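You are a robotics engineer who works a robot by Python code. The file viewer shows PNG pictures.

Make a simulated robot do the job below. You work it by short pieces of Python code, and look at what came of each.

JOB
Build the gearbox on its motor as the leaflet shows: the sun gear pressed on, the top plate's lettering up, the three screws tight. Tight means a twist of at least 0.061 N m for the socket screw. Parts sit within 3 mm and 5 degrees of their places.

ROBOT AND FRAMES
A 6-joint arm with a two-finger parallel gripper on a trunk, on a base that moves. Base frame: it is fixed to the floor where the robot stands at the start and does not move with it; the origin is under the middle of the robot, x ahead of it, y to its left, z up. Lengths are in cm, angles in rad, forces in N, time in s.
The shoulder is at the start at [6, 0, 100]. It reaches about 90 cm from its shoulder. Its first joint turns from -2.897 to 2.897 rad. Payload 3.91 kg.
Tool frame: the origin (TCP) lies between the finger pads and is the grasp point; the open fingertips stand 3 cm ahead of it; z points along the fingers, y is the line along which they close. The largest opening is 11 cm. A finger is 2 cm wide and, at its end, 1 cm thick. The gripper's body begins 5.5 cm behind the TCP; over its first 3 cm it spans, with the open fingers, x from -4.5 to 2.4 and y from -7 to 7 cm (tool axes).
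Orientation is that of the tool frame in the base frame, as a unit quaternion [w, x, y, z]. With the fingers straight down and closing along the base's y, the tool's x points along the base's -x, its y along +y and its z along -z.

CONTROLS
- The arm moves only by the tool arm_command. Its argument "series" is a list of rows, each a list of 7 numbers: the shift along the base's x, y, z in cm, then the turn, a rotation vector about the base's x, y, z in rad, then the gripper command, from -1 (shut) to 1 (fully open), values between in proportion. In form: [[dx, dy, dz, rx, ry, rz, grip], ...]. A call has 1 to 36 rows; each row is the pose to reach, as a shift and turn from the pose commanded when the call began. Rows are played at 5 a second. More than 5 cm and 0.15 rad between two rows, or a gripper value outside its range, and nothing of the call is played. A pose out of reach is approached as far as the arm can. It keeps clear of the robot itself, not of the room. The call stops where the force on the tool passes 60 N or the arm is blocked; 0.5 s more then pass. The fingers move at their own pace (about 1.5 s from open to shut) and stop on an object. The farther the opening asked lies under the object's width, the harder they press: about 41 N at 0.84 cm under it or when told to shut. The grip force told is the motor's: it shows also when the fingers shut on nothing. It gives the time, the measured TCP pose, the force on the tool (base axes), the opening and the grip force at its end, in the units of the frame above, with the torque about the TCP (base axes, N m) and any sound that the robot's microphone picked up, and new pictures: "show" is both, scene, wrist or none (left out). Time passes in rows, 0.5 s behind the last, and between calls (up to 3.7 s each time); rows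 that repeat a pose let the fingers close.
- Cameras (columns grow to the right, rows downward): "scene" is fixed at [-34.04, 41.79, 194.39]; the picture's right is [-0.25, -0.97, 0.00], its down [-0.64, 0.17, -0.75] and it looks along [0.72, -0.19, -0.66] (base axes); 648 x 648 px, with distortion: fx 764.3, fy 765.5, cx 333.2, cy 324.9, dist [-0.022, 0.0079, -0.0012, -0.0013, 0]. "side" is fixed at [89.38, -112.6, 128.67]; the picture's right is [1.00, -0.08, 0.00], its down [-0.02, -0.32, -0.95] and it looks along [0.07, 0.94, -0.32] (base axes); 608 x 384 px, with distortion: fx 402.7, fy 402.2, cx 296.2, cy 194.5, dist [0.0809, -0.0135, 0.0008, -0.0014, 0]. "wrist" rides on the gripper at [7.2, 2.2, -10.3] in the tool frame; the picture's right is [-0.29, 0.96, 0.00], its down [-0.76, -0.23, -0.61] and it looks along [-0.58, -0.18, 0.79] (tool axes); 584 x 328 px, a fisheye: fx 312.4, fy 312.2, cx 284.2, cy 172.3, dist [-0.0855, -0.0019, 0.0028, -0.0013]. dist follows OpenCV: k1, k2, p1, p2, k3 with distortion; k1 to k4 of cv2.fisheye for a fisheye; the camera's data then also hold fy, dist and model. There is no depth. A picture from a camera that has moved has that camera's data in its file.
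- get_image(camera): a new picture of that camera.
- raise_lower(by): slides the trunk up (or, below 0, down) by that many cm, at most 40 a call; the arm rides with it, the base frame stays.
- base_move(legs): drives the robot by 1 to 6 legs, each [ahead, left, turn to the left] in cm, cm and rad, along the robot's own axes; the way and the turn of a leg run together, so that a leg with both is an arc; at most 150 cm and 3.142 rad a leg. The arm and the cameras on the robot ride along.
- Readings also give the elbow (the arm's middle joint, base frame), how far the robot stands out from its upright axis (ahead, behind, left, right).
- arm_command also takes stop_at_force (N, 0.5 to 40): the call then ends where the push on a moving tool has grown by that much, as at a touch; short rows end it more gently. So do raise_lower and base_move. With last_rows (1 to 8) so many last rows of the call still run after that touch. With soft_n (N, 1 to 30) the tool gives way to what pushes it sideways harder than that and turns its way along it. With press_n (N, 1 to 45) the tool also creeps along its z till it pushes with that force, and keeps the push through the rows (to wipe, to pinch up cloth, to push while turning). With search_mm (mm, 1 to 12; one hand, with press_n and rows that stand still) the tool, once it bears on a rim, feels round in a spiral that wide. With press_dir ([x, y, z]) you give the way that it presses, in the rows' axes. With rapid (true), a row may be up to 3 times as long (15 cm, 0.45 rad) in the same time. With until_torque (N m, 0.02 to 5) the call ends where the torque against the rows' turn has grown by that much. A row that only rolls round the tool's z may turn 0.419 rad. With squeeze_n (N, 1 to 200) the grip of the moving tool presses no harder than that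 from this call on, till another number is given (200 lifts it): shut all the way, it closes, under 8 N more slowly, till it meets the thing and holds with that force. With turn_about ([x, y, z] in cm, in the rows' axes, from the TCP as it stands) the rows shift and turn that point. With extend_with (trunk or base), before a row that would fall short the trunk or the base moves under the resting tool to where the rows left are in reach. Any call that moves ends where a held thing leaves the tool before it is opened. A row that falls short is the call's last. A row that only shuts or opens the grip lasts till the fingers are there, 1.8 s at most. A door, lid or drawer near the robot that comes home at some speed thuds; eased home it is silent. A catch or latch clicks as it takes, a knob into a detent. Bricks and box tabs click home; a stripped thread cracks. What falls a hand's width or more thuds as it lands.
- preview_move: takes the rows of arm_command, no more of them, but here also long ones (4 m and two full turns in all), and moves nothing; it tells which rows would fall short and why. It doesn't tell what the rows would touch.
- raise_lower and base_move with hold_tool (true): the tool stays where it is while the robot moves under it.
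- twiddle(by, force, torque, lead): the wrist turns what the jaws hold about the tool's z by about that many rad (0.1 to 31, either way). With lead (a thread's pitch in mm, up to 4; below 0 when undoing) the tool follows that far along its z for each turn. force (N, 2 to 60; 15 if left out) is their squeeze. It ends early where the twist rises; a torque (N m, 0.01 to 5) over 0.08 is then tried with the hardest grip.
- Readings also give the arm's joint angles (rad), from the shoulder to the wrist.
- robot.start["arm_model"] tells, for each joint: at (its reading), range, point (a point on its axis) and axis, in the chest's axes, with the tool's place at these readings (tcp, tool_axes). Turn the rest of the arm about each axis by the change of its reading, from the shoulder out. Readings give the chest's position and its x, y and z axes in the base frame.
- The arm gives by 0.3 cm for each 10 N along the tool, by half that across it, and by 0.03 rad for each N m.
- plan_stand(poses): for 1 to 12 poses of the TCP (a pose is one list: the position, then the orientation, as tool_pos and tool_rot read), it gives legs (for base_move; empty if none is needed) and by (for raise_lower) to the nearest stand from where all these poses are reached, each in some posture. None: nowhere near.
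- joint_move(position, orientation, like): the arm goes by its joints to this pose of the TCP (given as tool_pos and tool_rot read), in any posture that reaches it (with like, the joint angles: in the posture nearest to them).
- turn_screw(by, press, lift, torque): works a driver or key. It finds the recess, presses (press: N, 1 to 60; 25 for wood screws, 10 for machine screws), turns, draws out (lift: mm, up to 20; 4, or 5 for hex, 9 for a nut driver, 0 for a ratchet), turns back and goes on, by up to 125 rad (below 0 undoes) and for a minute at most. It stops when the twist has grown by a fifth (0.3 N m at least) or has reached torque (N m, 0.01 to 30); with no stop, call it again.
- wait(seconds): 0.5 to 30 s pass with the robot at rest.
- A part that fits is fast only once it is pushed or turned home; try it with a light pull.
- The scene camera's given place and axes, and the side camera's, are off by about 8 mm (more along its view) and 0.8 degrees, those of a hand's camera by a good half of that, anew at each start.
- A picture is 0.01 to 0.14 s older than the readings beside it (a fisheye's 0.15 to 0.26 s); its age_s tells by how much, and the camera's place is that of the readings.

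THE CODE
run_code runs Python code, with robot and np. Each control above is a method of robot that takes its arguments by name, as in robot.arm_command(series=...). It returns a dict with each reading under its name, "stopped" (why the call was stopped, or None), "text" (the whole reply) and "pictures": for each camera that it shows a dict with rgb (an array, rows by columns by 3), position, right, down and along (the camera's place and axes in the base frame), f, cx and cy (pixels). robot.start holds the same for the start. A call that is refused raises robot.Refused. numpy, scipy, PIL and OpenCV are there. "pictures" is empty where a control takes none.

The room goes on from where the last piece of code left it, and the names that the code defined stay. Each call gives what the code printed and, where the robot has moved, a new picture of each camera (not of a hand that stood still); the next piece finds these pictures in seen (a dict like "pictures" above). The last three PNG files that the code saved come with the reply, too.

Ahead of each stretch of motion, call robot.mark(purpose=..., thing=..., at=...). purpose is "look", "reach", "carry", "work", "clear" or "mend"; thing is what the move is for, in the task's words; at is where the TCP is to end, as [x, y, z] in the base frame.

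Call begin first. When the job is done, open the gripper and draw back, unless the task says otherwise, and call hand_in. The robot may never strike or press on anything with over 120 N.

Request:
begin()

```text
The code runs in /workdir/runs/start0.
clock: 0.0
tool_pos: [17.08, 37.93, 110.58]
tool_rot: [0.0, 0.0, 1.0, -0.001]
force: [-0.6, 0.2, -0.7]
moment: [-0.02, -0.01, 0.0]
width: 11.01
grip_force: 0.1
joint angles: [-1.288, 0.251, 0.0, 1.377, 0.0, 1.513, 1.286]
elbow: [7.72, 5.87, 136.19]
trunk travel left (down, up): [-44.0, 15.0]
robot x, y, heading: [0.31, -0.21, 0.002]
stands out: [29.6, 29.6, 45.1, 29.6]
chest position: [-0.07, 0.13, 100.03]
chest axes: [[1.0, 0.0, 0.0001], [0.0, 1.0, -0.0012], [-0.0001, 0.0012, 1.0]]
at 0 s; pictures: scene, wrist, side
```

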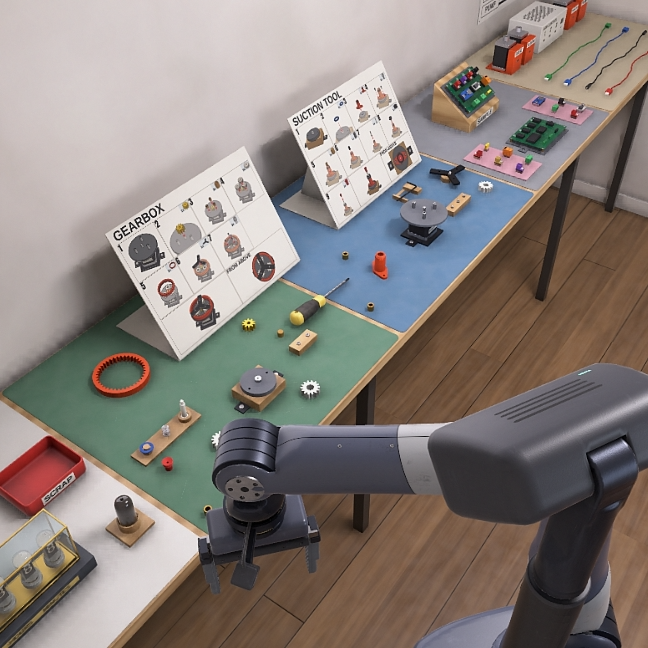

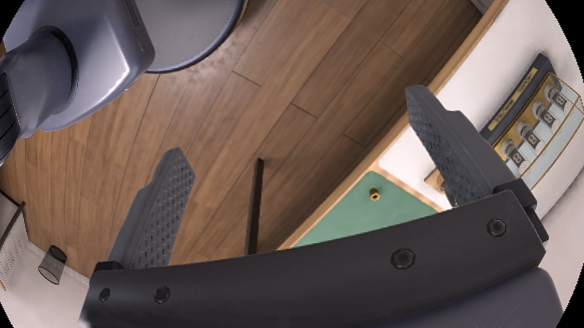

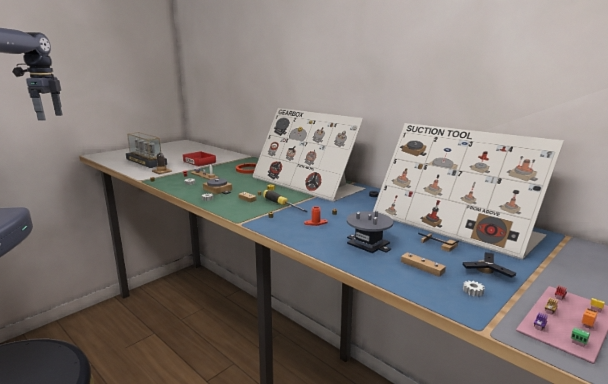

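```python
from PIL import Image
import cv2, json
S=robot.start
print(S.keys())
print(S['arm_model'])
for k,p in S['pictures'].items():
    print(k,{a:b for a,b in p.items() if a!='rgb'})
def crop(p,box,sc,name):
    im=Image.fromarray(p['rgb']).crop(box)
    im=im.resize((int(im.width*sc),int(im.height*sc)),Image.LANCZOS); im.save(name)
P=S['pictures']
crop(P['scene'],(95,135,315,365),5,'a.png')
crop(P['scene'],(70,270,400,540),4,'b.png')
crop(P['side'],(120,100,370,240),5,'c.png')
```

```text
dict_keys(['stopped', 'text', 'clock', 'tool_pos', 'tool_rot', 'force', 'moment', 'width', 'grip_force', 'joint angles', 'elbow', 'trunk travel left (down, up)', 'robot x, y, heading', 'stands out', 'chest position', 'chest axes', 'pictures', 'arm_model'])
{'at': [-1.28718, 0.25045, 0.0, 1.37724, 0.0, 1.5139, 1.28648], 'range': [[-2.86234, 2.86234], [-1.46608, 2.05949], [0.0, 0.0], [0.03491, 2.6529], [-2.86234, 2.86234], [-2.00713, 2.00713], [-3.00197, 3.00197]], 'point': [[6.01, -0.1, -16.55], [6.01, -0.12, 0.02], [6.77, 2.47, 10.6], [7.72, 5.71, 36.03], [10.68, 15.86, 32.43], [17.06, 37.76, 31.16], [17.06, 37.77, 24.16]], 'axis': [[-0.0001, 0.0012, -1.0], [-0.9601, 0.2798, 0.0004], [0.0, 0.0, 0.0], [-0.9601, 0.2798, 0.0004], [0.2794, 0.9586, -0.0558], [-0.9601, 0.2798, 0.0004], [-0.0001, 0.0012, -1.0]], 'slides': [False, False, False, False, False, False, False], 'tcp': [17.06, 37.79, 10.66], 'tool_axes': [[-1.0, -0.0006, 0.0001], [-0.0006, 1.0, 0.0012], [-0.0001, 0.0012, -1.0]]}
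scene {'position': array([-34.04,  41.79, 194.39]), 'right': array([-0.2504, -0.9682,  0.    ]), 'down': array([-0.6419,  0.166 , -0.7486]), 'along': array([ 0.7247, -0.1874, -0.6631]), 'f': 764.3, 'cx': 333.2, 'cy': 324.9, 'fy': 765.5, 'dist': array([-0.022 ,  0.0079, -0.0012, -0.0013,  0.    ]), 'model': 'radial', 'age_s': 0.087}
wrist {'position': array([  9.8 ,  40.4 , 120.79]), 'right': array([ 2.902e-01,  9.570e-01, -7.000e-04]), 'down': array([ 0.7597, -0.2299,  0.6083]), 'along': array([ 0.582 , -0.177 , -0.7937]), 'f': 312.4, 'cx': 284.2, 'cy': 172.3, 'fy': 312.2, 'dist': array([-0.0855, -0.0019,  0.0028, -0.0013]), 'model': 'fisheye', 'age_s': 0.24}
side {'position': array([  89.38, -112.6 ,  128.67]), 'right': array([ 0.9971, -0.0766,  0.    ]), 'down': array([-0.0246, -0.3204, -0.947 ]), 'along': array([ 0.0725,  0.9442, -0.3213]), 'f': 402.7, 'cx': 296.2, 'cy': 194.5, 'fy': 402.2, 'dist': array([ 0.0809, -0.0135,  0.0008, -0.0014,  0.    ]), 'model': 'radial', 'age_s': 0.076}
at 0 s; pictures: a.png, b.png, c.png
```

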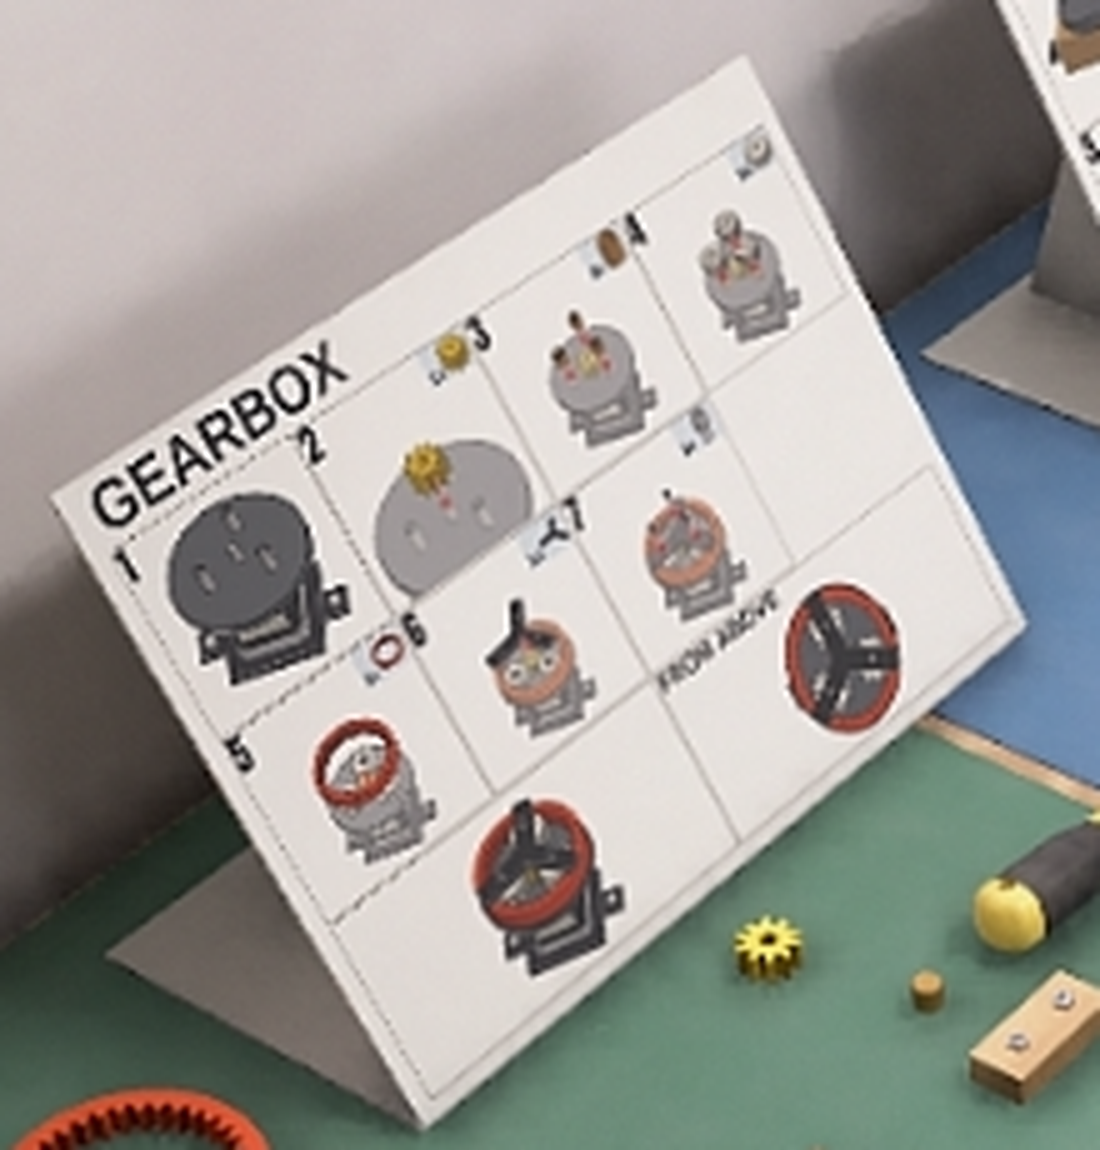

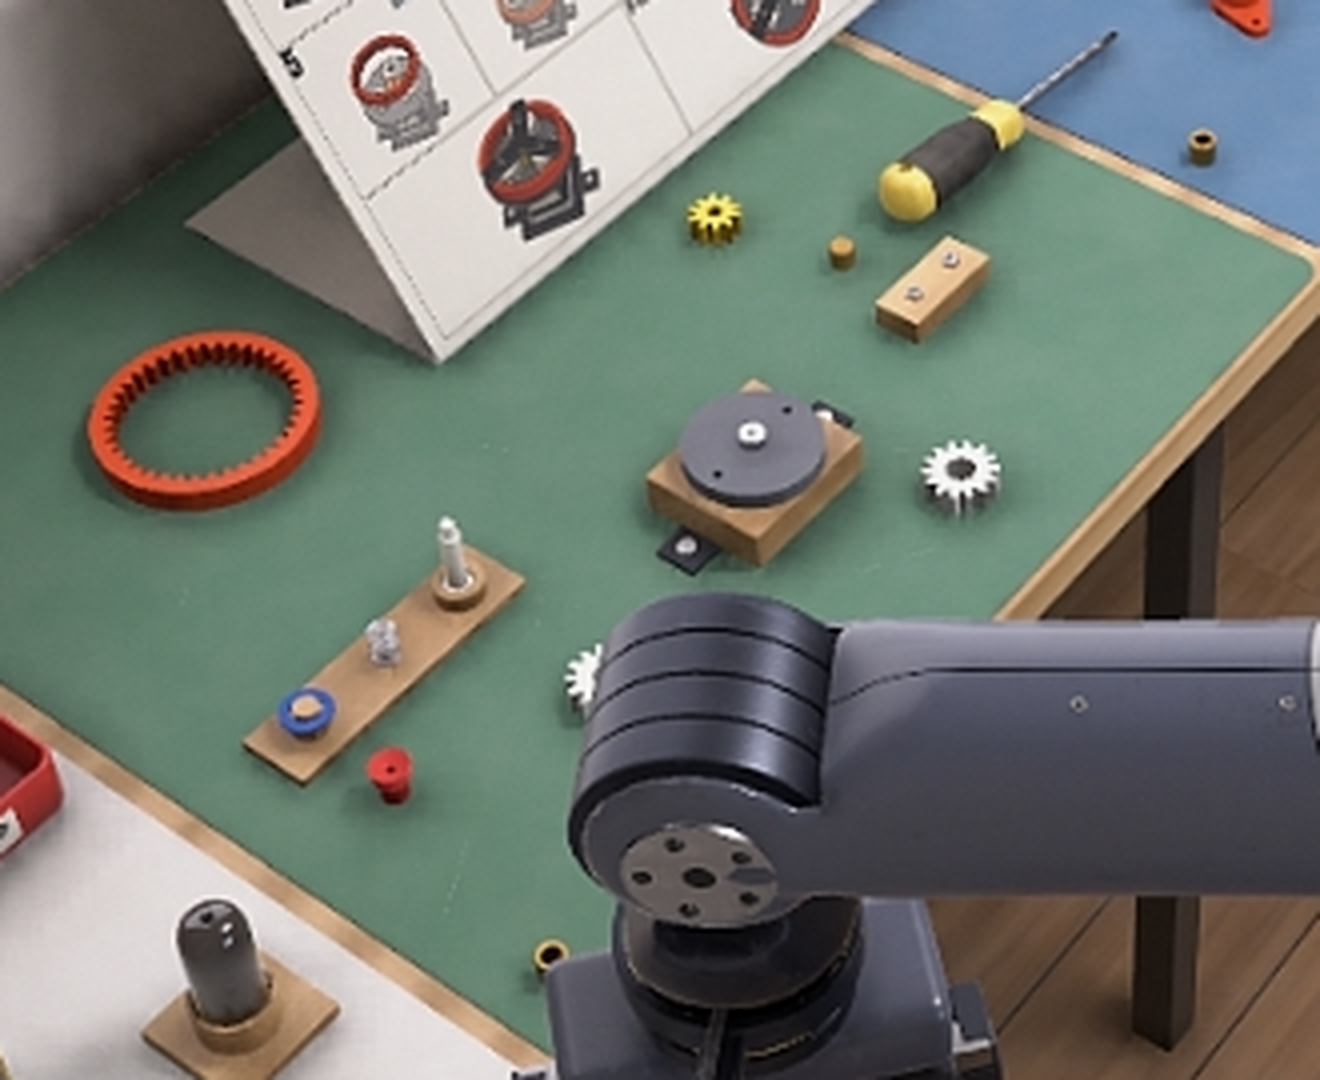

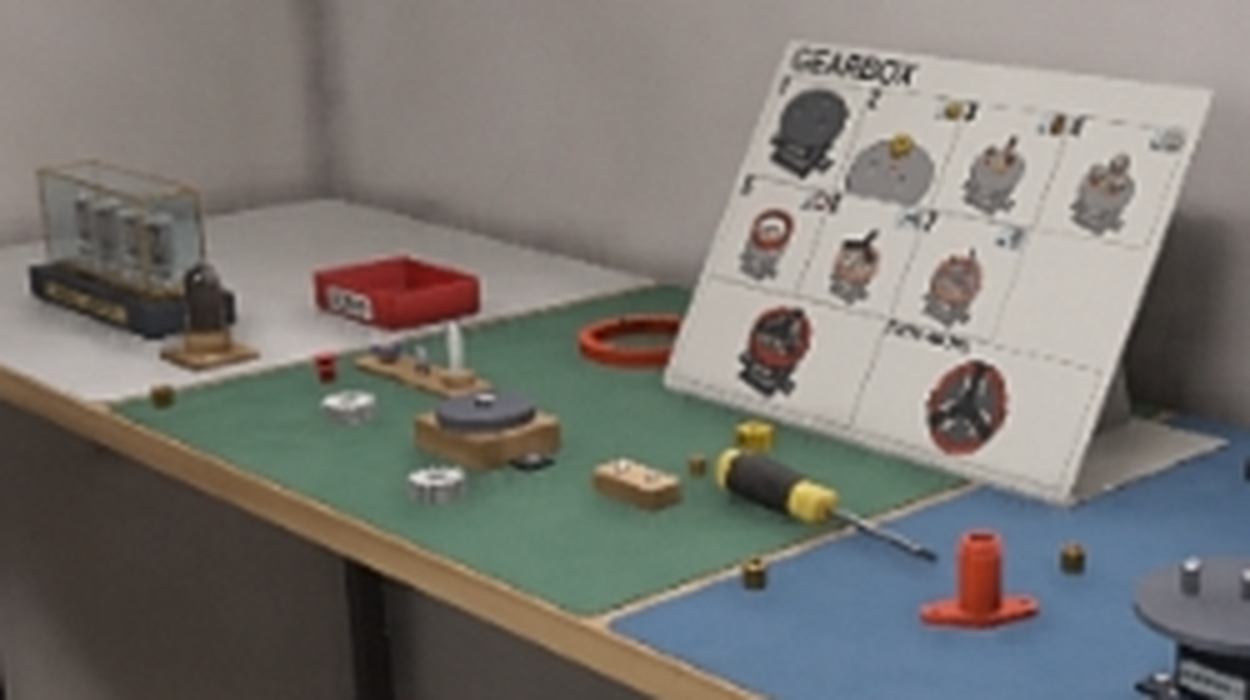

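```python
crop(P['scene'],(320,140,520,330),6,'a.png')
crop(P['scene'],(275,50,435,235),6,'b.png')
crop(P['side'],(250,170,550,320),4.5,'c.png')
```

```text
at 0 s; pictures: a.png, b.png, c.png
```

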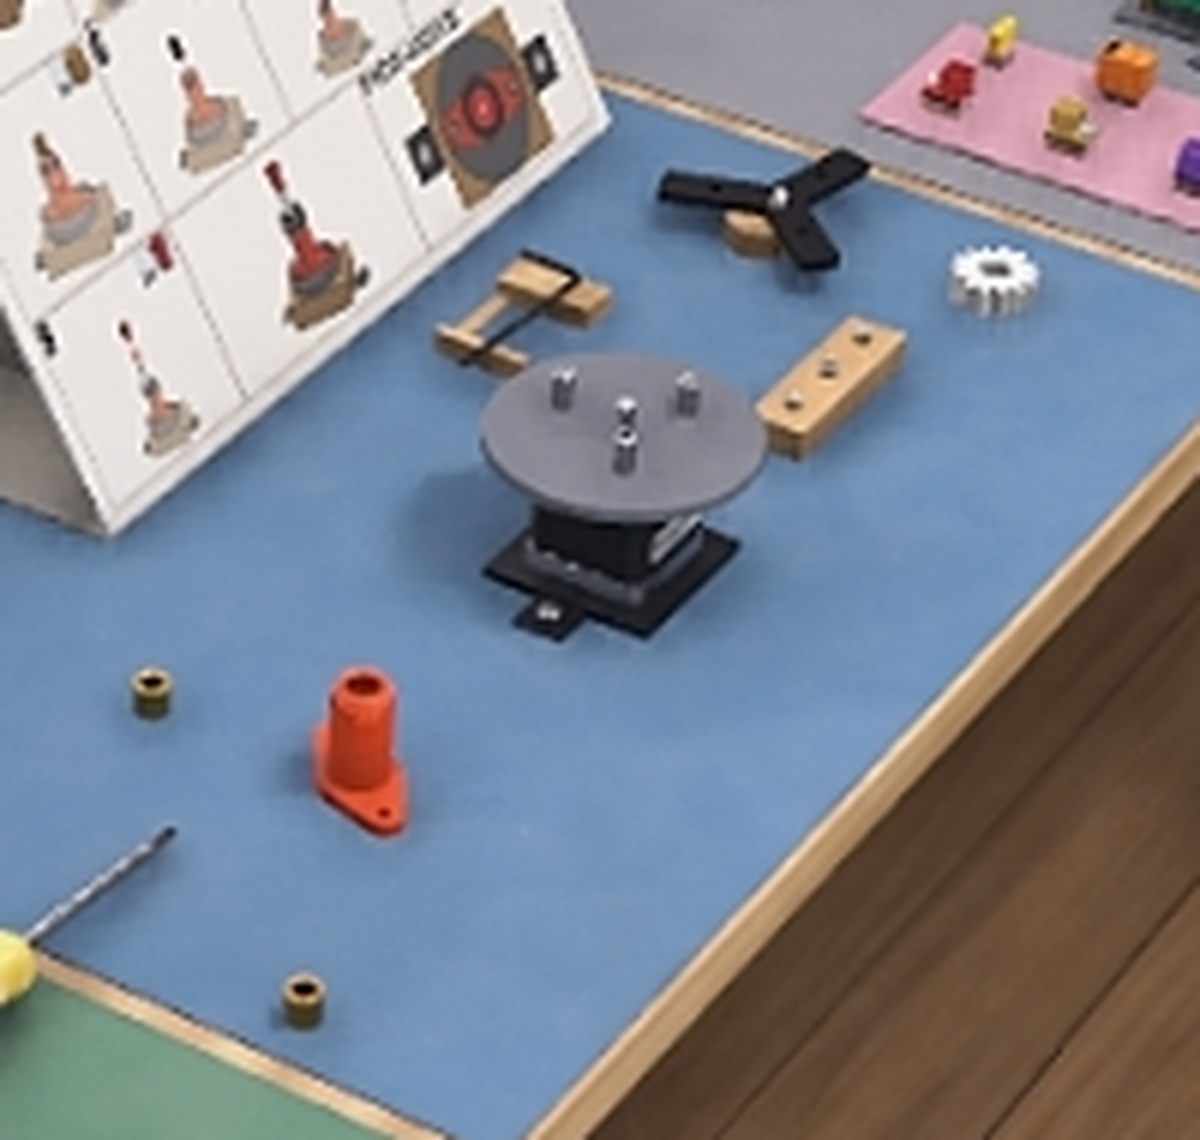

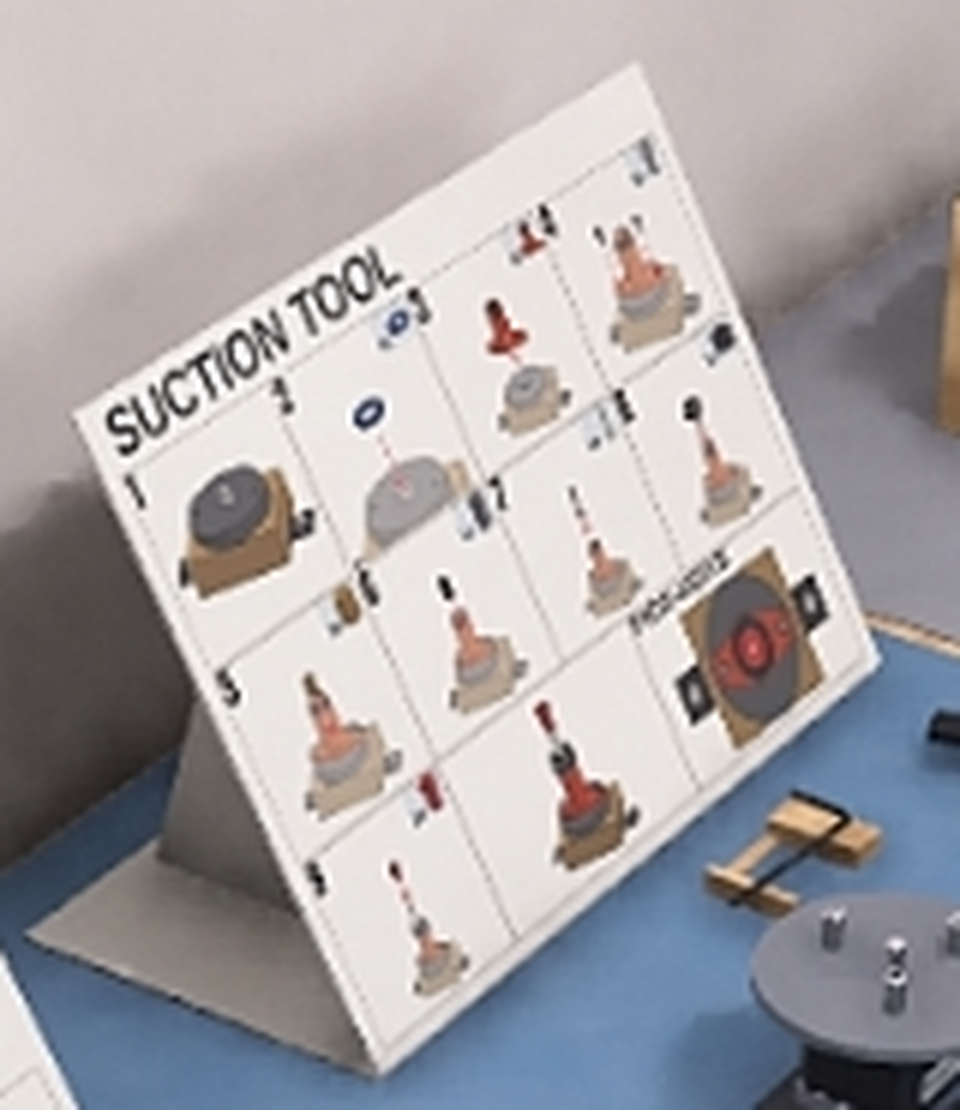

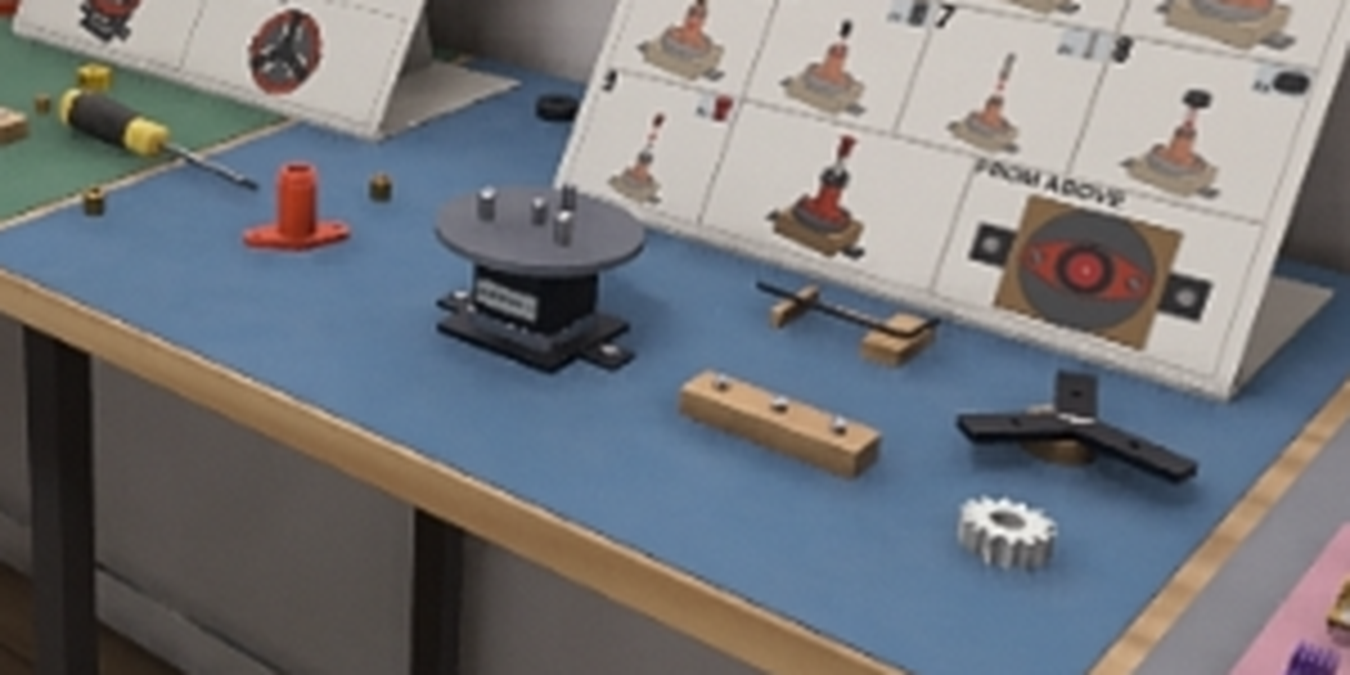

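```python
from scipy.spatial.transform import Rotation as Rot
from scipy.optimize import least_squares
np.set_printoptions(precision=3,suppress=True,linewidth=150)
def Kmat(p): return np.array([[p['f'],0,p['cx']],[0,p['fy'],p['cy']],[0,0,1.]])
def Rcam(p):
    R=np.array([p['right'],p['down'],p['along']]).T
    u,s,vt=np.linalg.svd(R); return u@vt
def ray(p,uv):
    uv=np.array(uv,float).reshape(-1,1,2)
    if p['model']=='fisheye': n=cv2.fisheye.undistortPoints(uv,Kmat(p),np.array(p['dist'],float))
    else: n=cv2.undistortPoints(uv,Kmat(p),np.array(p['dist'],float))
    n=n.reshape(-1,2); d=np.c_[n,np.ones(len(n))]@Rcam(p).T
    d/=np.linalg.norm(d,axis=1)[:,None]
    return d if len(d)>1 else d[0]
def proj(p,X):
    X=np.array(X,float); one=X.ndim==1
    Xc=(X.reshape(-1,3)-p['position'])@Rcam(p)
    if p['model']=='fisheye':
        r=np.hypot(Xc[:,0],Xc[:,1]); th=np.arctan2(r,Xc[:,2]); k=p['dist']
        td=th*(1+k[0]*th**2+k[1]*th**4+k[2]*th**6+k[3]*th**8)
        uv=np.c_[p['f']*td*Xc[:,0]/np.maximum(r,1e-9)+p['cx'],p['fy']*td*Xc[:,1]/np.maximum(r,1e-9)+p['cy']]
    else:
        uv=cv2.projectPoints(Xc.reshape(-1,1,3),np.zeros(3),np.zeros(3),Kmat(p),np.array(p['dist'],float))[0].reshape(-1,2)
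    return uv[0] if one else uv
def onz(p,uv,z):
    d=ray(p,uv); o=p['position']
    if d.ndim==1: return o+d*(z-o[2])/d[2]
    return o+d*((z-o[2])/d[:,2])[:,None]
def tri(obs):
    A=np.zeros((3,3));b=np.zeros(3)
    for p,uv in obs:
        d=ray(p,uv);M=np.eye(3)-np.outer(d,d);A+=M;b+=M@p['position']
    X=np.linalg.solve(A,b)
    return X,[np.round(proj(p,X)-uv,1) for p,uv in obs]
def cc(box,sc,u,v): return np.array([box[0]+(u+.5)/sc-.5,box[1]+(v+.5)/sc-.5])
sA=lambda u,v:cc((320,140),6,u,v); sB=lambda u,v:cc((70,270),4,u,v)
dA=lambda u,v:cc((250,170),4.5,u,v); dB=lambda u,v:cc((120,100),5,u,v)
pairs={'bushA':(sA(152,693),dA(380,187)),'bushB':(sA(304,1000),dA(94,201)),'bushC':(sB(551,962),dB(162,395)),
'filter':(sB(842,253),dB(697,465)),'sun':(sB(715,211),dB(756,427)),'pl1':(sA(995,269),dA(1008,519)),'pl2':(sB(961,468),dB(437,476)),
'shaft':(sA(625,405),dA(539,203)),'pinL':(sA(564,376),dA(569,189)),'pinN':(sA(625,436),dA(486,194)),'pinR':(sA(687,381),dA(563,217)),
'scr1':(sA(794,401),dA(721,382)),'scr2':(sA(828,367),dA(779,402)),'scr3':(sA(862,336),dA(840,423)),'plate':(sA(779,198),dA(1075,418)),
'redtop':(sA(365,683),dA(298,170)),'drvtip':(sA(172,831),dA(256,187)),'sbase':(sB(751,432),dB(485,398)),'cup':(sB(390,768),dB(325,356)),'rod':(sB(447,521),dB(455,322)),
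'leafTL':(cc((95,135),5,51,496),dB(789,41)),'leafTR':(cc((95,135),5,746,57),dB(1213,90)),'leafBR':(cc((95,135),5,1026,625),dB(1068,500)),'leafBL':(sB(439,362),dB(665,385))}
for k,(a,b) in pairs.items():
    print(k,*tri([(P['scene'],a),(P['side'],b)]))
```

```text
bushA [109.916   1.562  84.283] [array([0.3, 0.8]), array([ 0.4, -0.5])]
bushB [90.415  0.98  84.013] [array([0.3, 0.6]), array([ 0.3, -0.3])]
bushC [45.403 43.282 83.877] [array([1.1, 1.8]), array([ 0.8, -0.6])]
filter [86.759 22.267 83.96 ] [array([0.3, 0.8]), array([ 0.3, -0.4])]
sun [90.994 28.401 84.729] [array([0.3, 0.7]), array([ 0.3, -0.3])]
pl1 [130.441 -43.576  85.204] [array([0.1, 0.4]), array([ 0.4, -0.5])]
pl2 [69.208 19.796 84.419] [array([0.4, 0.7]), array([ 0.3, -0.3])]
shaft [115.039 -19.824  91.36 ] [array([0.2, 0.5]), array([ 0.3, -0.4])]
pinL [117.29  -17.979  91.523] [array([0.3, 1. ]), array([ 0.6, -0.8])]
pinN [112.299 -18.849  91.664] [array([0.3, 0.8]), array([ 0.5, -0.7])]
pinR [115.619 -22.71   91.68 ] [array([0.2, 0.6]), array([ 0.4, -0.5])]
scr1 [122.072 -30.568  85.503] [array([0.1, 0.3]), array([ 0.2, -0.3])]
scr2 [124.166 -32.964  85.561] [array([0.1, 0.4]), array([ 0.3, -0.3])]
scr3 [126.225 -35.366  85.579] [array([0. , 0.2]), array([ 0.1, -0.2])]
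plate [137.621 -35.826  85.864] [array([0.1, 0.6]), array([ 0.5, -0.6])]
redtop [103.375  -5.222  88.215] [array([0.3, 0.7]), array([ 0.4, -0.5])]
drvtip [101.553   3.027  83.922] [array([0.3, 0.6]), array([ 0.3, -0.4])]
sbase [71.567 29.731 87.042] [array([0.6, 1.2]), array([ 0.5, -0.5])]
cup [56.677 48.952 85.193] [array([0.6, 1.2]), array([ 0.4, -0.4])]
rod [67.678 44.789 88.868] [array([0.4, 0.8]), array([ 0.3, -0.3])]
leafTL [ 94.713  53.882 109.64 ] [array([0.5, 1.7]), array([ 0.4, -0.7])]
leafTR [122.117  22.252 109.767] [array([0.2, 1.3]), array([ 0.4, -0.8])]
leafBR [111.376  12.464  84.057] [array([0.1, 0.3]), array([ 0.1, -0.2])]
leafBL [84.009 44.131 83.599] [array([0.5, 1.1]), array([ 0.4, -0.5])]
at 0 s; pictures: none, as the robot has not moved
```

```python
def avg(cam,n=6):
    ps=[robot.get_image(camera=cam) for _ in range(n)]
    ps=[q['pictures'][cam] for q in ps]
    p=dict(ps[-1]); p['rgb']=np.mean([q['rgb'].astype(float) for q in ps],0).round().astype(np.uint8); return p
r=robot.get_image(camera='scene'); print(r.keys(), r['text'])
sc0=avg('scene'); sd0=avg('side'); w0=avg('wrist')
print({a:b for a,b in w0.items() if a!='rgb'})
crop(sd0,(0,0,300,384),3,'a.png')
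crop(sc0,(324,250,648,648),3,'b.png')
crop(w0,(0,0,584,328),2.5,'c.png')
print(robot.get_image(camera='scene')['text'])
```

```text
dict_keys(['stopped', 'text', 'taken', 'pictures']) taken
{'position': array([  9.8 ,  40.4 , 120.79]), 'right': array([ 0.29 ,  0.957, -0.001]), 'down': array([ 0.76 , -0.23 ,  0.608]), 'along': array([ 0.582, -0.177, -0.794]), 'f': 312.4, 'cx': 284.2, 'cy': 172.3, 'fy': 312.2, 'dist': array([-0.086, -0.002,  0.003, -0.001]), 'model': 'fisheye', 'age_s': 0.24}
taken
at 0 s; pictures: a.png, b.png, c.png
```

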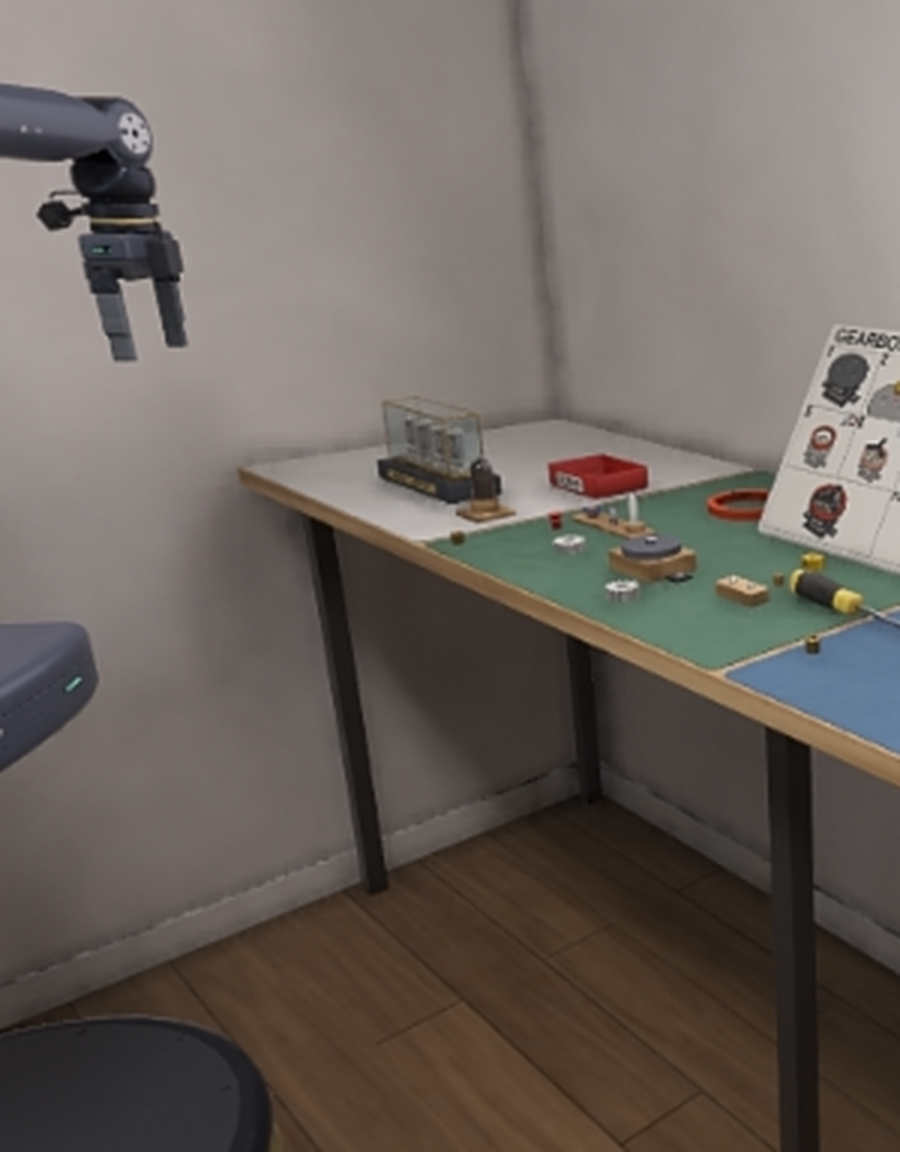

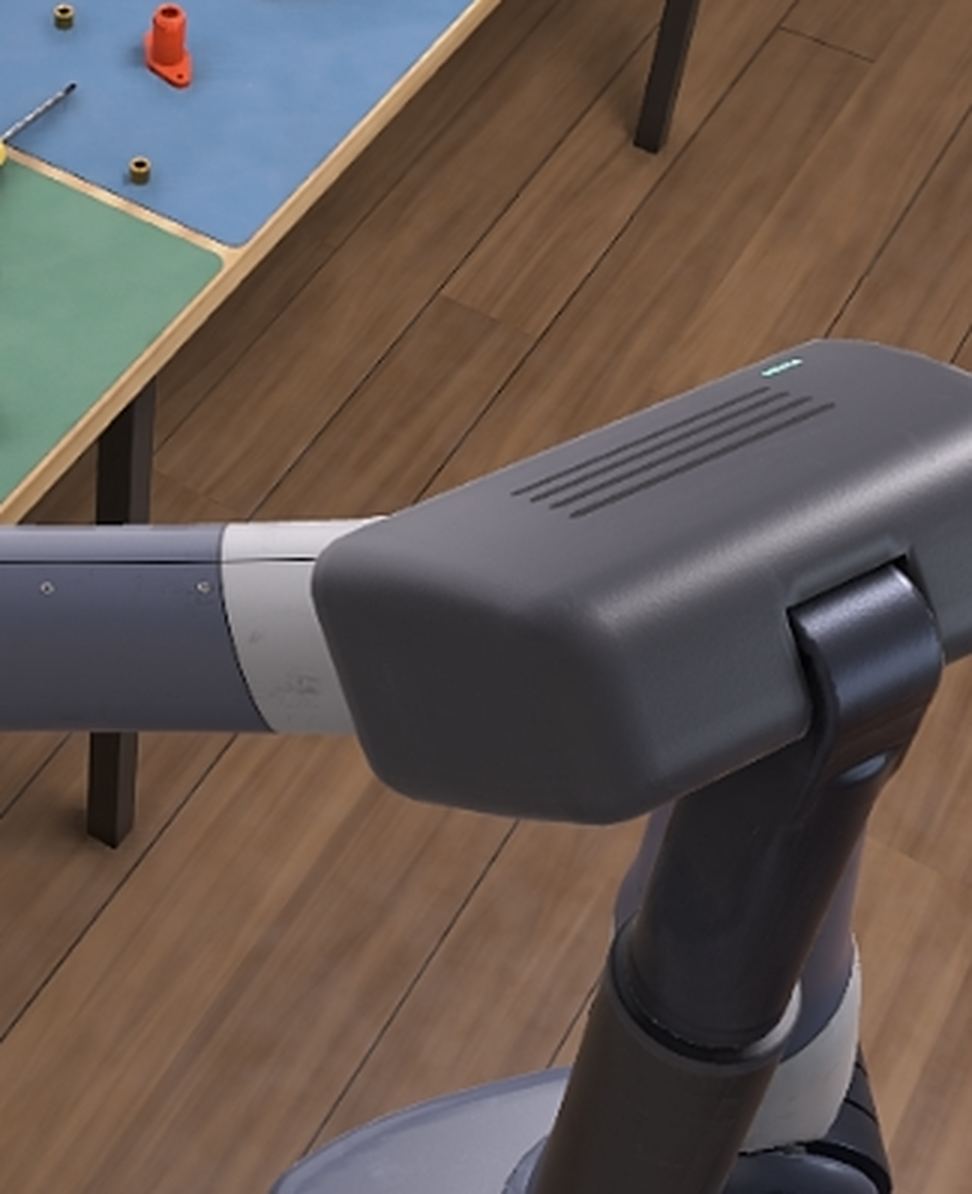

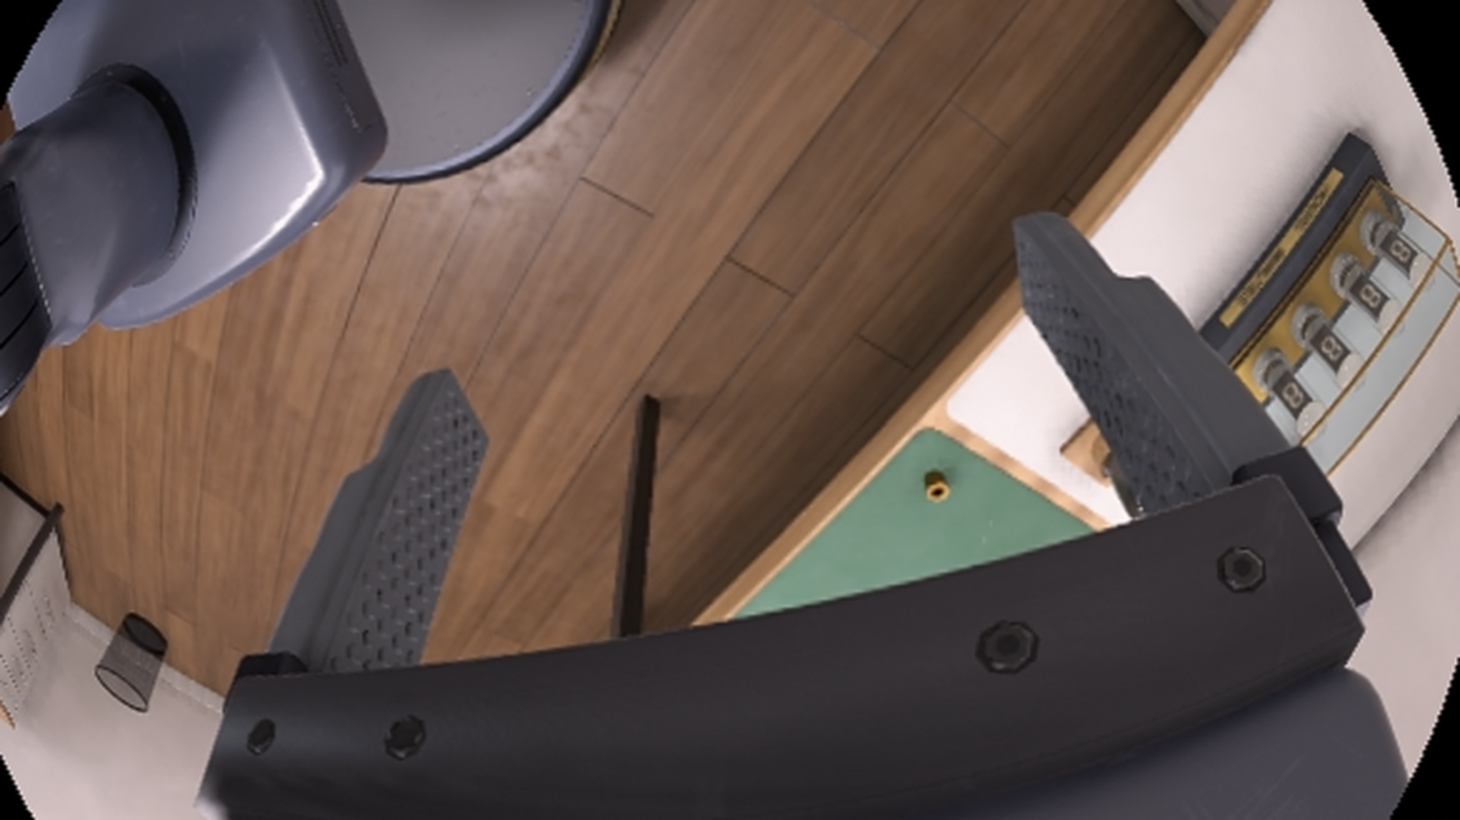

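```python
ZT=83.3
e=onz(sc0,[cc((324,250),3,240,255),cc((324,250),3,5,510),cc((324,250),3,485,2),(200,553),(110,645),(607,117)],ZT)
print(e)
d=np.linalg.svd(e[:,:2]-e[:,:2].mean(0))[2][0]; print(np.degrees(np.arctan2(d[1],d[0])))
TH=np.radians(40.9); U=np.array([np.cos(TH),np.sin(TH),0]);V=np.array([-np.sin(TH),np.cos(TH),0]);Z=np.array([0,0,1.])
uv=lambda X:np.array([np.dot(X,U),np.dot(X,V)]).T
print(uv(e))
print('legs',uv(onz(sc0,[cc((324,250),3,113,845),cc((324,250),3,655,150)],0)))
OB={k:tri([(P['scene'],a),(P['side'],b)])[0] for k,(a,b) in pairs.items()}
OB['ring']=onz(sc0,sB(205,412),84.5); OB['pl3']=tri([(sc0,sB(605,678)),(sd0,dB(349,400))])[0]
OB['key0']=tri([(sc0,sA(461,362)),(sd0,dA(757,285))])[0]
for k in OB: print(k,OB[k],uv(OB[k]))
for z in (80,83.4):
    print(z,onz(w0,[cc((0,0),2.5,*a) for a in [(120,328),(230,290),(320,225),(385,140),(340,10)]],z))
    print(onz(sd0,[cc((0,0),3,*a) for a in [(80,625),(98,675),(0,625)]],z))
print(tri([(sc0,pairs['bushC'][0]),(sd0,pairs['bushC'][1]),(w0,cc((0,0),2.5,936,487))]))
```

```text
[[ 80.487  -3.565  83.3  ]
 [ 61.171  18.728  83.3  ]
 [104.78  -32.881  83.3  ]
 [ 38.179  45.706  83.3  ]
 [ 25.937  60.69   83.3  ]
 [161.872 -98.889  83.3  ]]
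130.44157036799254
[[  58.502  -55.392]
 [  58.499  -25.896]
 [  57.67   -93.457]
 [  58.783    9.549]
 [  59.341   28.89 ]
 [  57.605 -180.73 ]]
legs [[  67.402  -56.093]
 [  66.191 -186.584]]
bushA [109.916   1.562  84.283] [ 84.103 -70.786]
bushB [90.415  0.98  84.013] [ 68.982 -58.458]
bushC [45.403 43.282 83.877] [62.656  2.988]
filter [86.759 22.267 83.96 ] [ 80.157 -39.974]
sun [90.994 28.401 84.729] [ 87.373 -38.111]
pl1 [130.441 -43.576  85.204] [  70.064 -118.342]
pl2 [69.208 19.796 84.419] [ 65.272 -30.35 ]
shaft [115.039 -19.824  91.36 ] [ 73.973 -90.305]
pinL [117.29  -17.979  91.523] [ 76.883 -90.384]
pinN [112.299 -18.849  91.664] [ 72.54  -87.773]
pinR [115.619 -22.71   91.68 ] [ 72.522 -92.866]
scr1 [122.072 -30.568  85.503] [  72.254 -103.03 ]
scr2 [124.166 -32.964  85.561] [  72.268 -106.212]
scr3 [126.225 -35.366  85.579] [  72.252 -109.376]
plate [137.621 -35.826  85.864] [  80.565 -117.185]
redtop [103.375  -5.222  88.215] [ 74.717 -71.631]
drvtip [101.553   3.027  83.922] [ 78.741 -64.204]
sbase [71.567 29.731 87.042] [ 73.56  -24.385]
cup [56.677 48.952 85.193] [74.891 -0.108]
rod [67.678 44.789 88.868] [ 80.48  -10.458]
leafTL [ 94.713  53.882 109.64 ] [106.868 -21.286]
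leafTR [122.117  22.252 109.767] [106.872 -63.136]
leafBR [111.376  12.464  84.057] [ 92.344 -63.501]
leafBL [84.009 44.131 83.599] [ 92.393 -21.648]
ring [82.716 56.051 84.5  ] [ 99.22  -11.791]
pl3 [60.187 38.85  84.386] [ 70.929 -10.042]
key0 [128.889 -17.671  85.109] [ 85.851 -97.746]
80 [[ 16.095 -10.804  80.   ]
 [ 18.288   3.061  80.   ]
 [ 17.214  12.75   80.   ]
 [ 14.113  19.507  80.   ]
 [  5.222  20.043  80.   ]]
[[ 9.931 23.478 80.   ]
 [19.284  8.459 80.   ]
 [ 1.594 24.213 80.   ]]
83.4 [[15.57  -6.536 83.4  ]
 [17.58   6.174 83.4  ]
 [16.596 15.055 83.4  ]
 [13.754 21.248 83.4  ]
 [ 5.604 21.74  83.4  ]]
[[15.482 13.972 83.4  ]
 [24.18   0.002 83.4  ]
 [ 7.726 14.655 83.4  ]]
(array([45.323, 44.056, 83.87 ]), [array([-3.3,  3.1]), array([ 1.1, -1.1]), array([-5.2,  0.4])])
at 0 s; pictures: none, as the robot has not moved
```

```python
def bear(obs):
    A=np.zeros((2,2));b=np.zeros(2)
    for p,q in obs:
        d=ray(p,q)[:2];d/=np.linalg.norm(d);M=np.eye(2)-np.outer(d,d);A+=M;b+=M@p['position'][:2]
    return np.r_[np.linalg.solve(A,b),0]
o=[(sc0,cc((324,250),3,123,480)),(sd0,cc((0,0),3,790,800)),(w0,cc((0,0),2.5,630,620))]
print(uv(bear(o[:2])),uv(bear(o[1:])),uv(bear(o)))
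def Rdown(yaw): return Rot.from_euler('z',yaw)*Rot.from_quat([0,1,0,0])
def wxyz(R): q=R.as_quat(); return [q[3],q[0],q[1],q[2]]
def fromq(q): return Rot.from_quat([q[1],q[2],q[3],q[0]])
ps=[list(OB[k]+[0,0,2.5])+wxyz(Rdown(TH)) for k in ['sun','bushA','bushB','bushC','pl1','pl2','pl3','shaft']]
print(robot.plan_stand(poses=[[float(x) for x in p] for p in ps]))
ps=[list(OB[k]+[0,0,2.5])+wxyz(Rdown(TH)) for k in ['sun','shaft']]
print(robot.plan_stand(poses=[[float(x) for x in p] for p in ps]))
# rectified leaflet
def rect(p,o,ex,ey,w,h,res):
    xs=(np.arange(int(w*res))+.5)/res; ys=(np.arange(int(h*res))+.5)/res
    X=o+xs[None,:,None]*ex+ys[:,None,None]*ey
    m=proj(p,X.reshape(-1,3)).reshape(len(ys),len(xs),2).astype(np.float32)
    return cv2.remap(p['rgb'],m[...,0],m[...,1],cv2.INTER_CUBIC)
def top(p,c,half,res):
    return rect(p,np.array(c)+half*U+half*V,-V,-U,2*half,2*half,res)
ims=[top(sc0,OB['ring'],7,40),top(sc0,OB['plate'],7,40)]
ims2=[top(sc0,OB[k],2.8,50) for k in ['sun','pl2','pl1','bushB']]
Image.fromarray(np.vstack([np.hstack(ims),np.hstack(ims2)])).save('a.png')
```

```text
[ 67.716 -55.645] [ 69.466 -53.561] [ 68.628 -54.796]
{'stopped': None, 'text': 'legs: None\nby: None', 'legs': None, 'by': None, 'pictures': {}}
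{'stopped': None, 'text': 'legs: [[52.5, -15.0, 0.0]]\nby: 10.0', 'legs': [[52.5, -15.0, 0.0]], 'by': 10.0, 'pictures': {}}
at 0 s; pictures: scene, wrist, side, a.png
```

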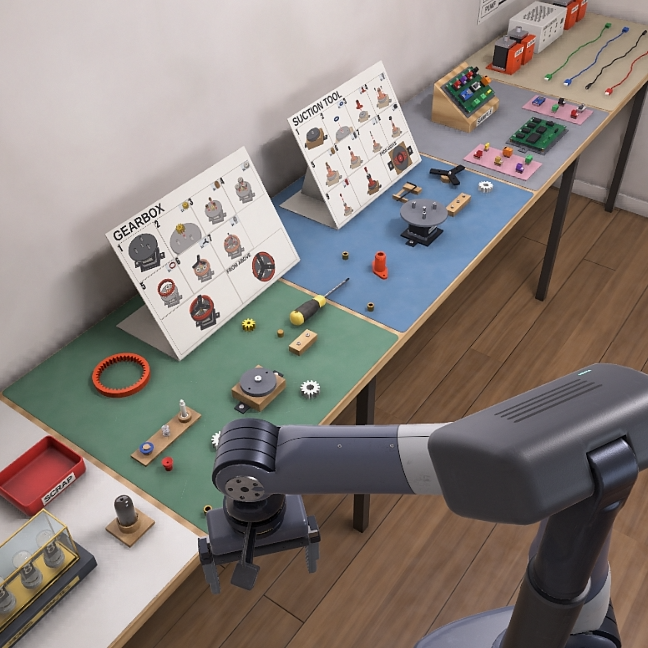

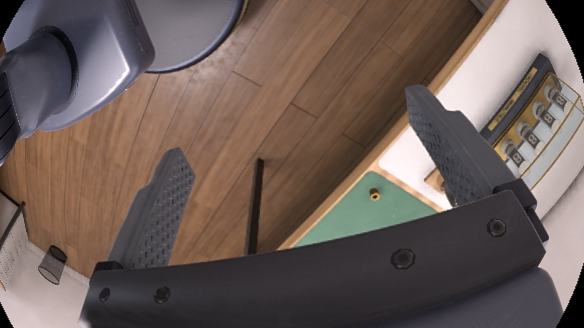

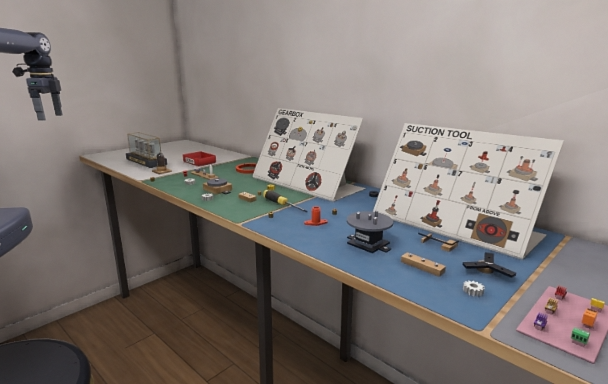

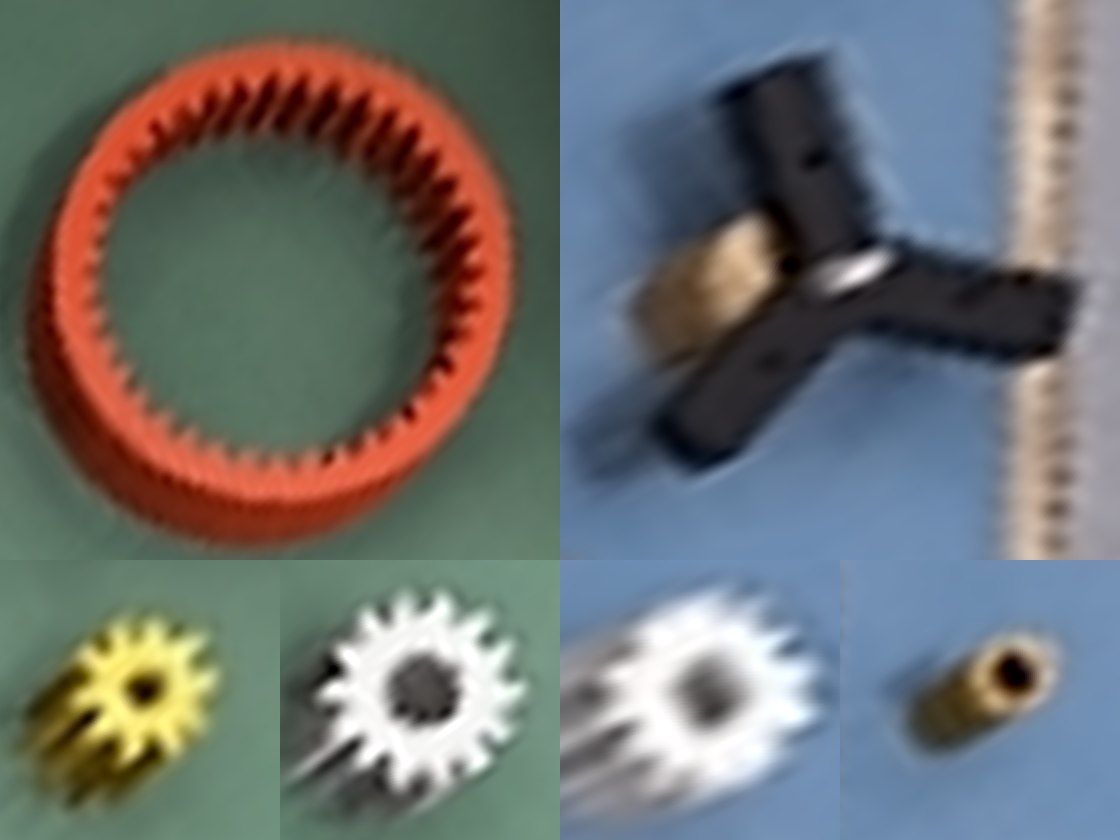

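```python
def arc_leg(cur,tgt):
    th=tgt[2]-cur[2]; d=np.array(tgt[:2])-np.array(cur[:2]); a=-(cur[2]+th/2)
    d=np.array([[np.cos(a),-np.sin(a)],[np.sin(a),np.cos(a)]])@d/np.sinc(th/2/np.pi)
    return [float(d[0]),float(d[1]),float(th)]
fl=lambda x:[float(a) for a in x]
t=33.7*U-59*V
leg=arc_leg([0,0,0],[t[0],t[1],0.707]);print(t,leg)
robot.mark(purpose='reach',thing='sun gear',at=fl(OB['sun']+[0,0,2]))
r=robot.base_move(legs=[leg]);print(r['text'])
last=r
for k,p in r['pictures'].items(): print(k,{a:b for a,b in p.items() if a!='rgb'})
p=robot.get_image(camera='wrist')['pictures']['wrist'];print({a:b for a,b in p.items() if a!='rgb'})
for rr,pp in((S,w0),(r,p)):
    R=fromq(rr['tool_rot']);print(R.inv().apply(pp['position']-np.array(rr['tool_pos'])),(R.inv()*Rot.from_matrix(Rcam(pp))).as_rotvec())
```

```text
[ 64.102 -22.531   0.   ] [53.444785551379695, -44.24423196042888, 0.707]
clock: 3.7
tool_pos: [53.28, 19.24, 110.55]
tool_rot: [0.0, -0.357, 0.934, -0.001]
force: [1.4, -0.3, 0.5]
moment: [-0.03, 0.03, 0.01]
width: 11.01
grip_force: 0.0
joint angles: [-1.286, 0.251, 0.0, 1.377, 0.0, 1.515, 1.286]
elbow: [67.55, -11.22, 135.87]
trunk travel left (down, up): [-44.0, 15.0]
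robot x, y, heading: [65.75, -20.87, 0.727]
stands out: [29.6, 29.6, 45.0, 29.6]
chest position: [65.59, -20.48, 99.99]
chest axes: [[0.7464, 0.6655, -0.0007], [-0.6655, 0.7464, -0.0006], [0.0001, 0.0009, 1.0]]
scene {'position': array([-34.04,  41.79, 194.39]), 'right': array([-0.25 , -0.968,  0.   ]), 'down': array([-0.642,  0.166, -0.749]), 'along': array([ 0.725, -0.187, -0.663]), 'f': 764.3, 'cx': 333.2, 'cy': 324.9, 'fy': 765.5, 'dist': array([-0.022,  0.008, -0.001, -0.001,  0.   ]), 'model': 'radial', 'age_s': 0.121}
{'position': array([ 46.35,  16.13, 120.8 ]), 'right': array([-0.419,  0.908, -0.002]), 'down': array([0.721, 0.334, 0.607]), 'along': array([ 0.552,  0.254, -0.794]), 'f': 312.4, 'cx': 284.2, 'cy': 172.3, 'fy': 312.2, 'dist': array([-0.086, -0.002,  0.003, -0.001]), 'model': 'fisheye', 'age_s': 0.241}
[  7.28    2.45  -10.215] [-0.451 -0.606  1.79 ]
[  7.245   2.286 -10.249] [-0.449 -0.607  1.793]
at 4 s; pictures: scene, wrist, side
```

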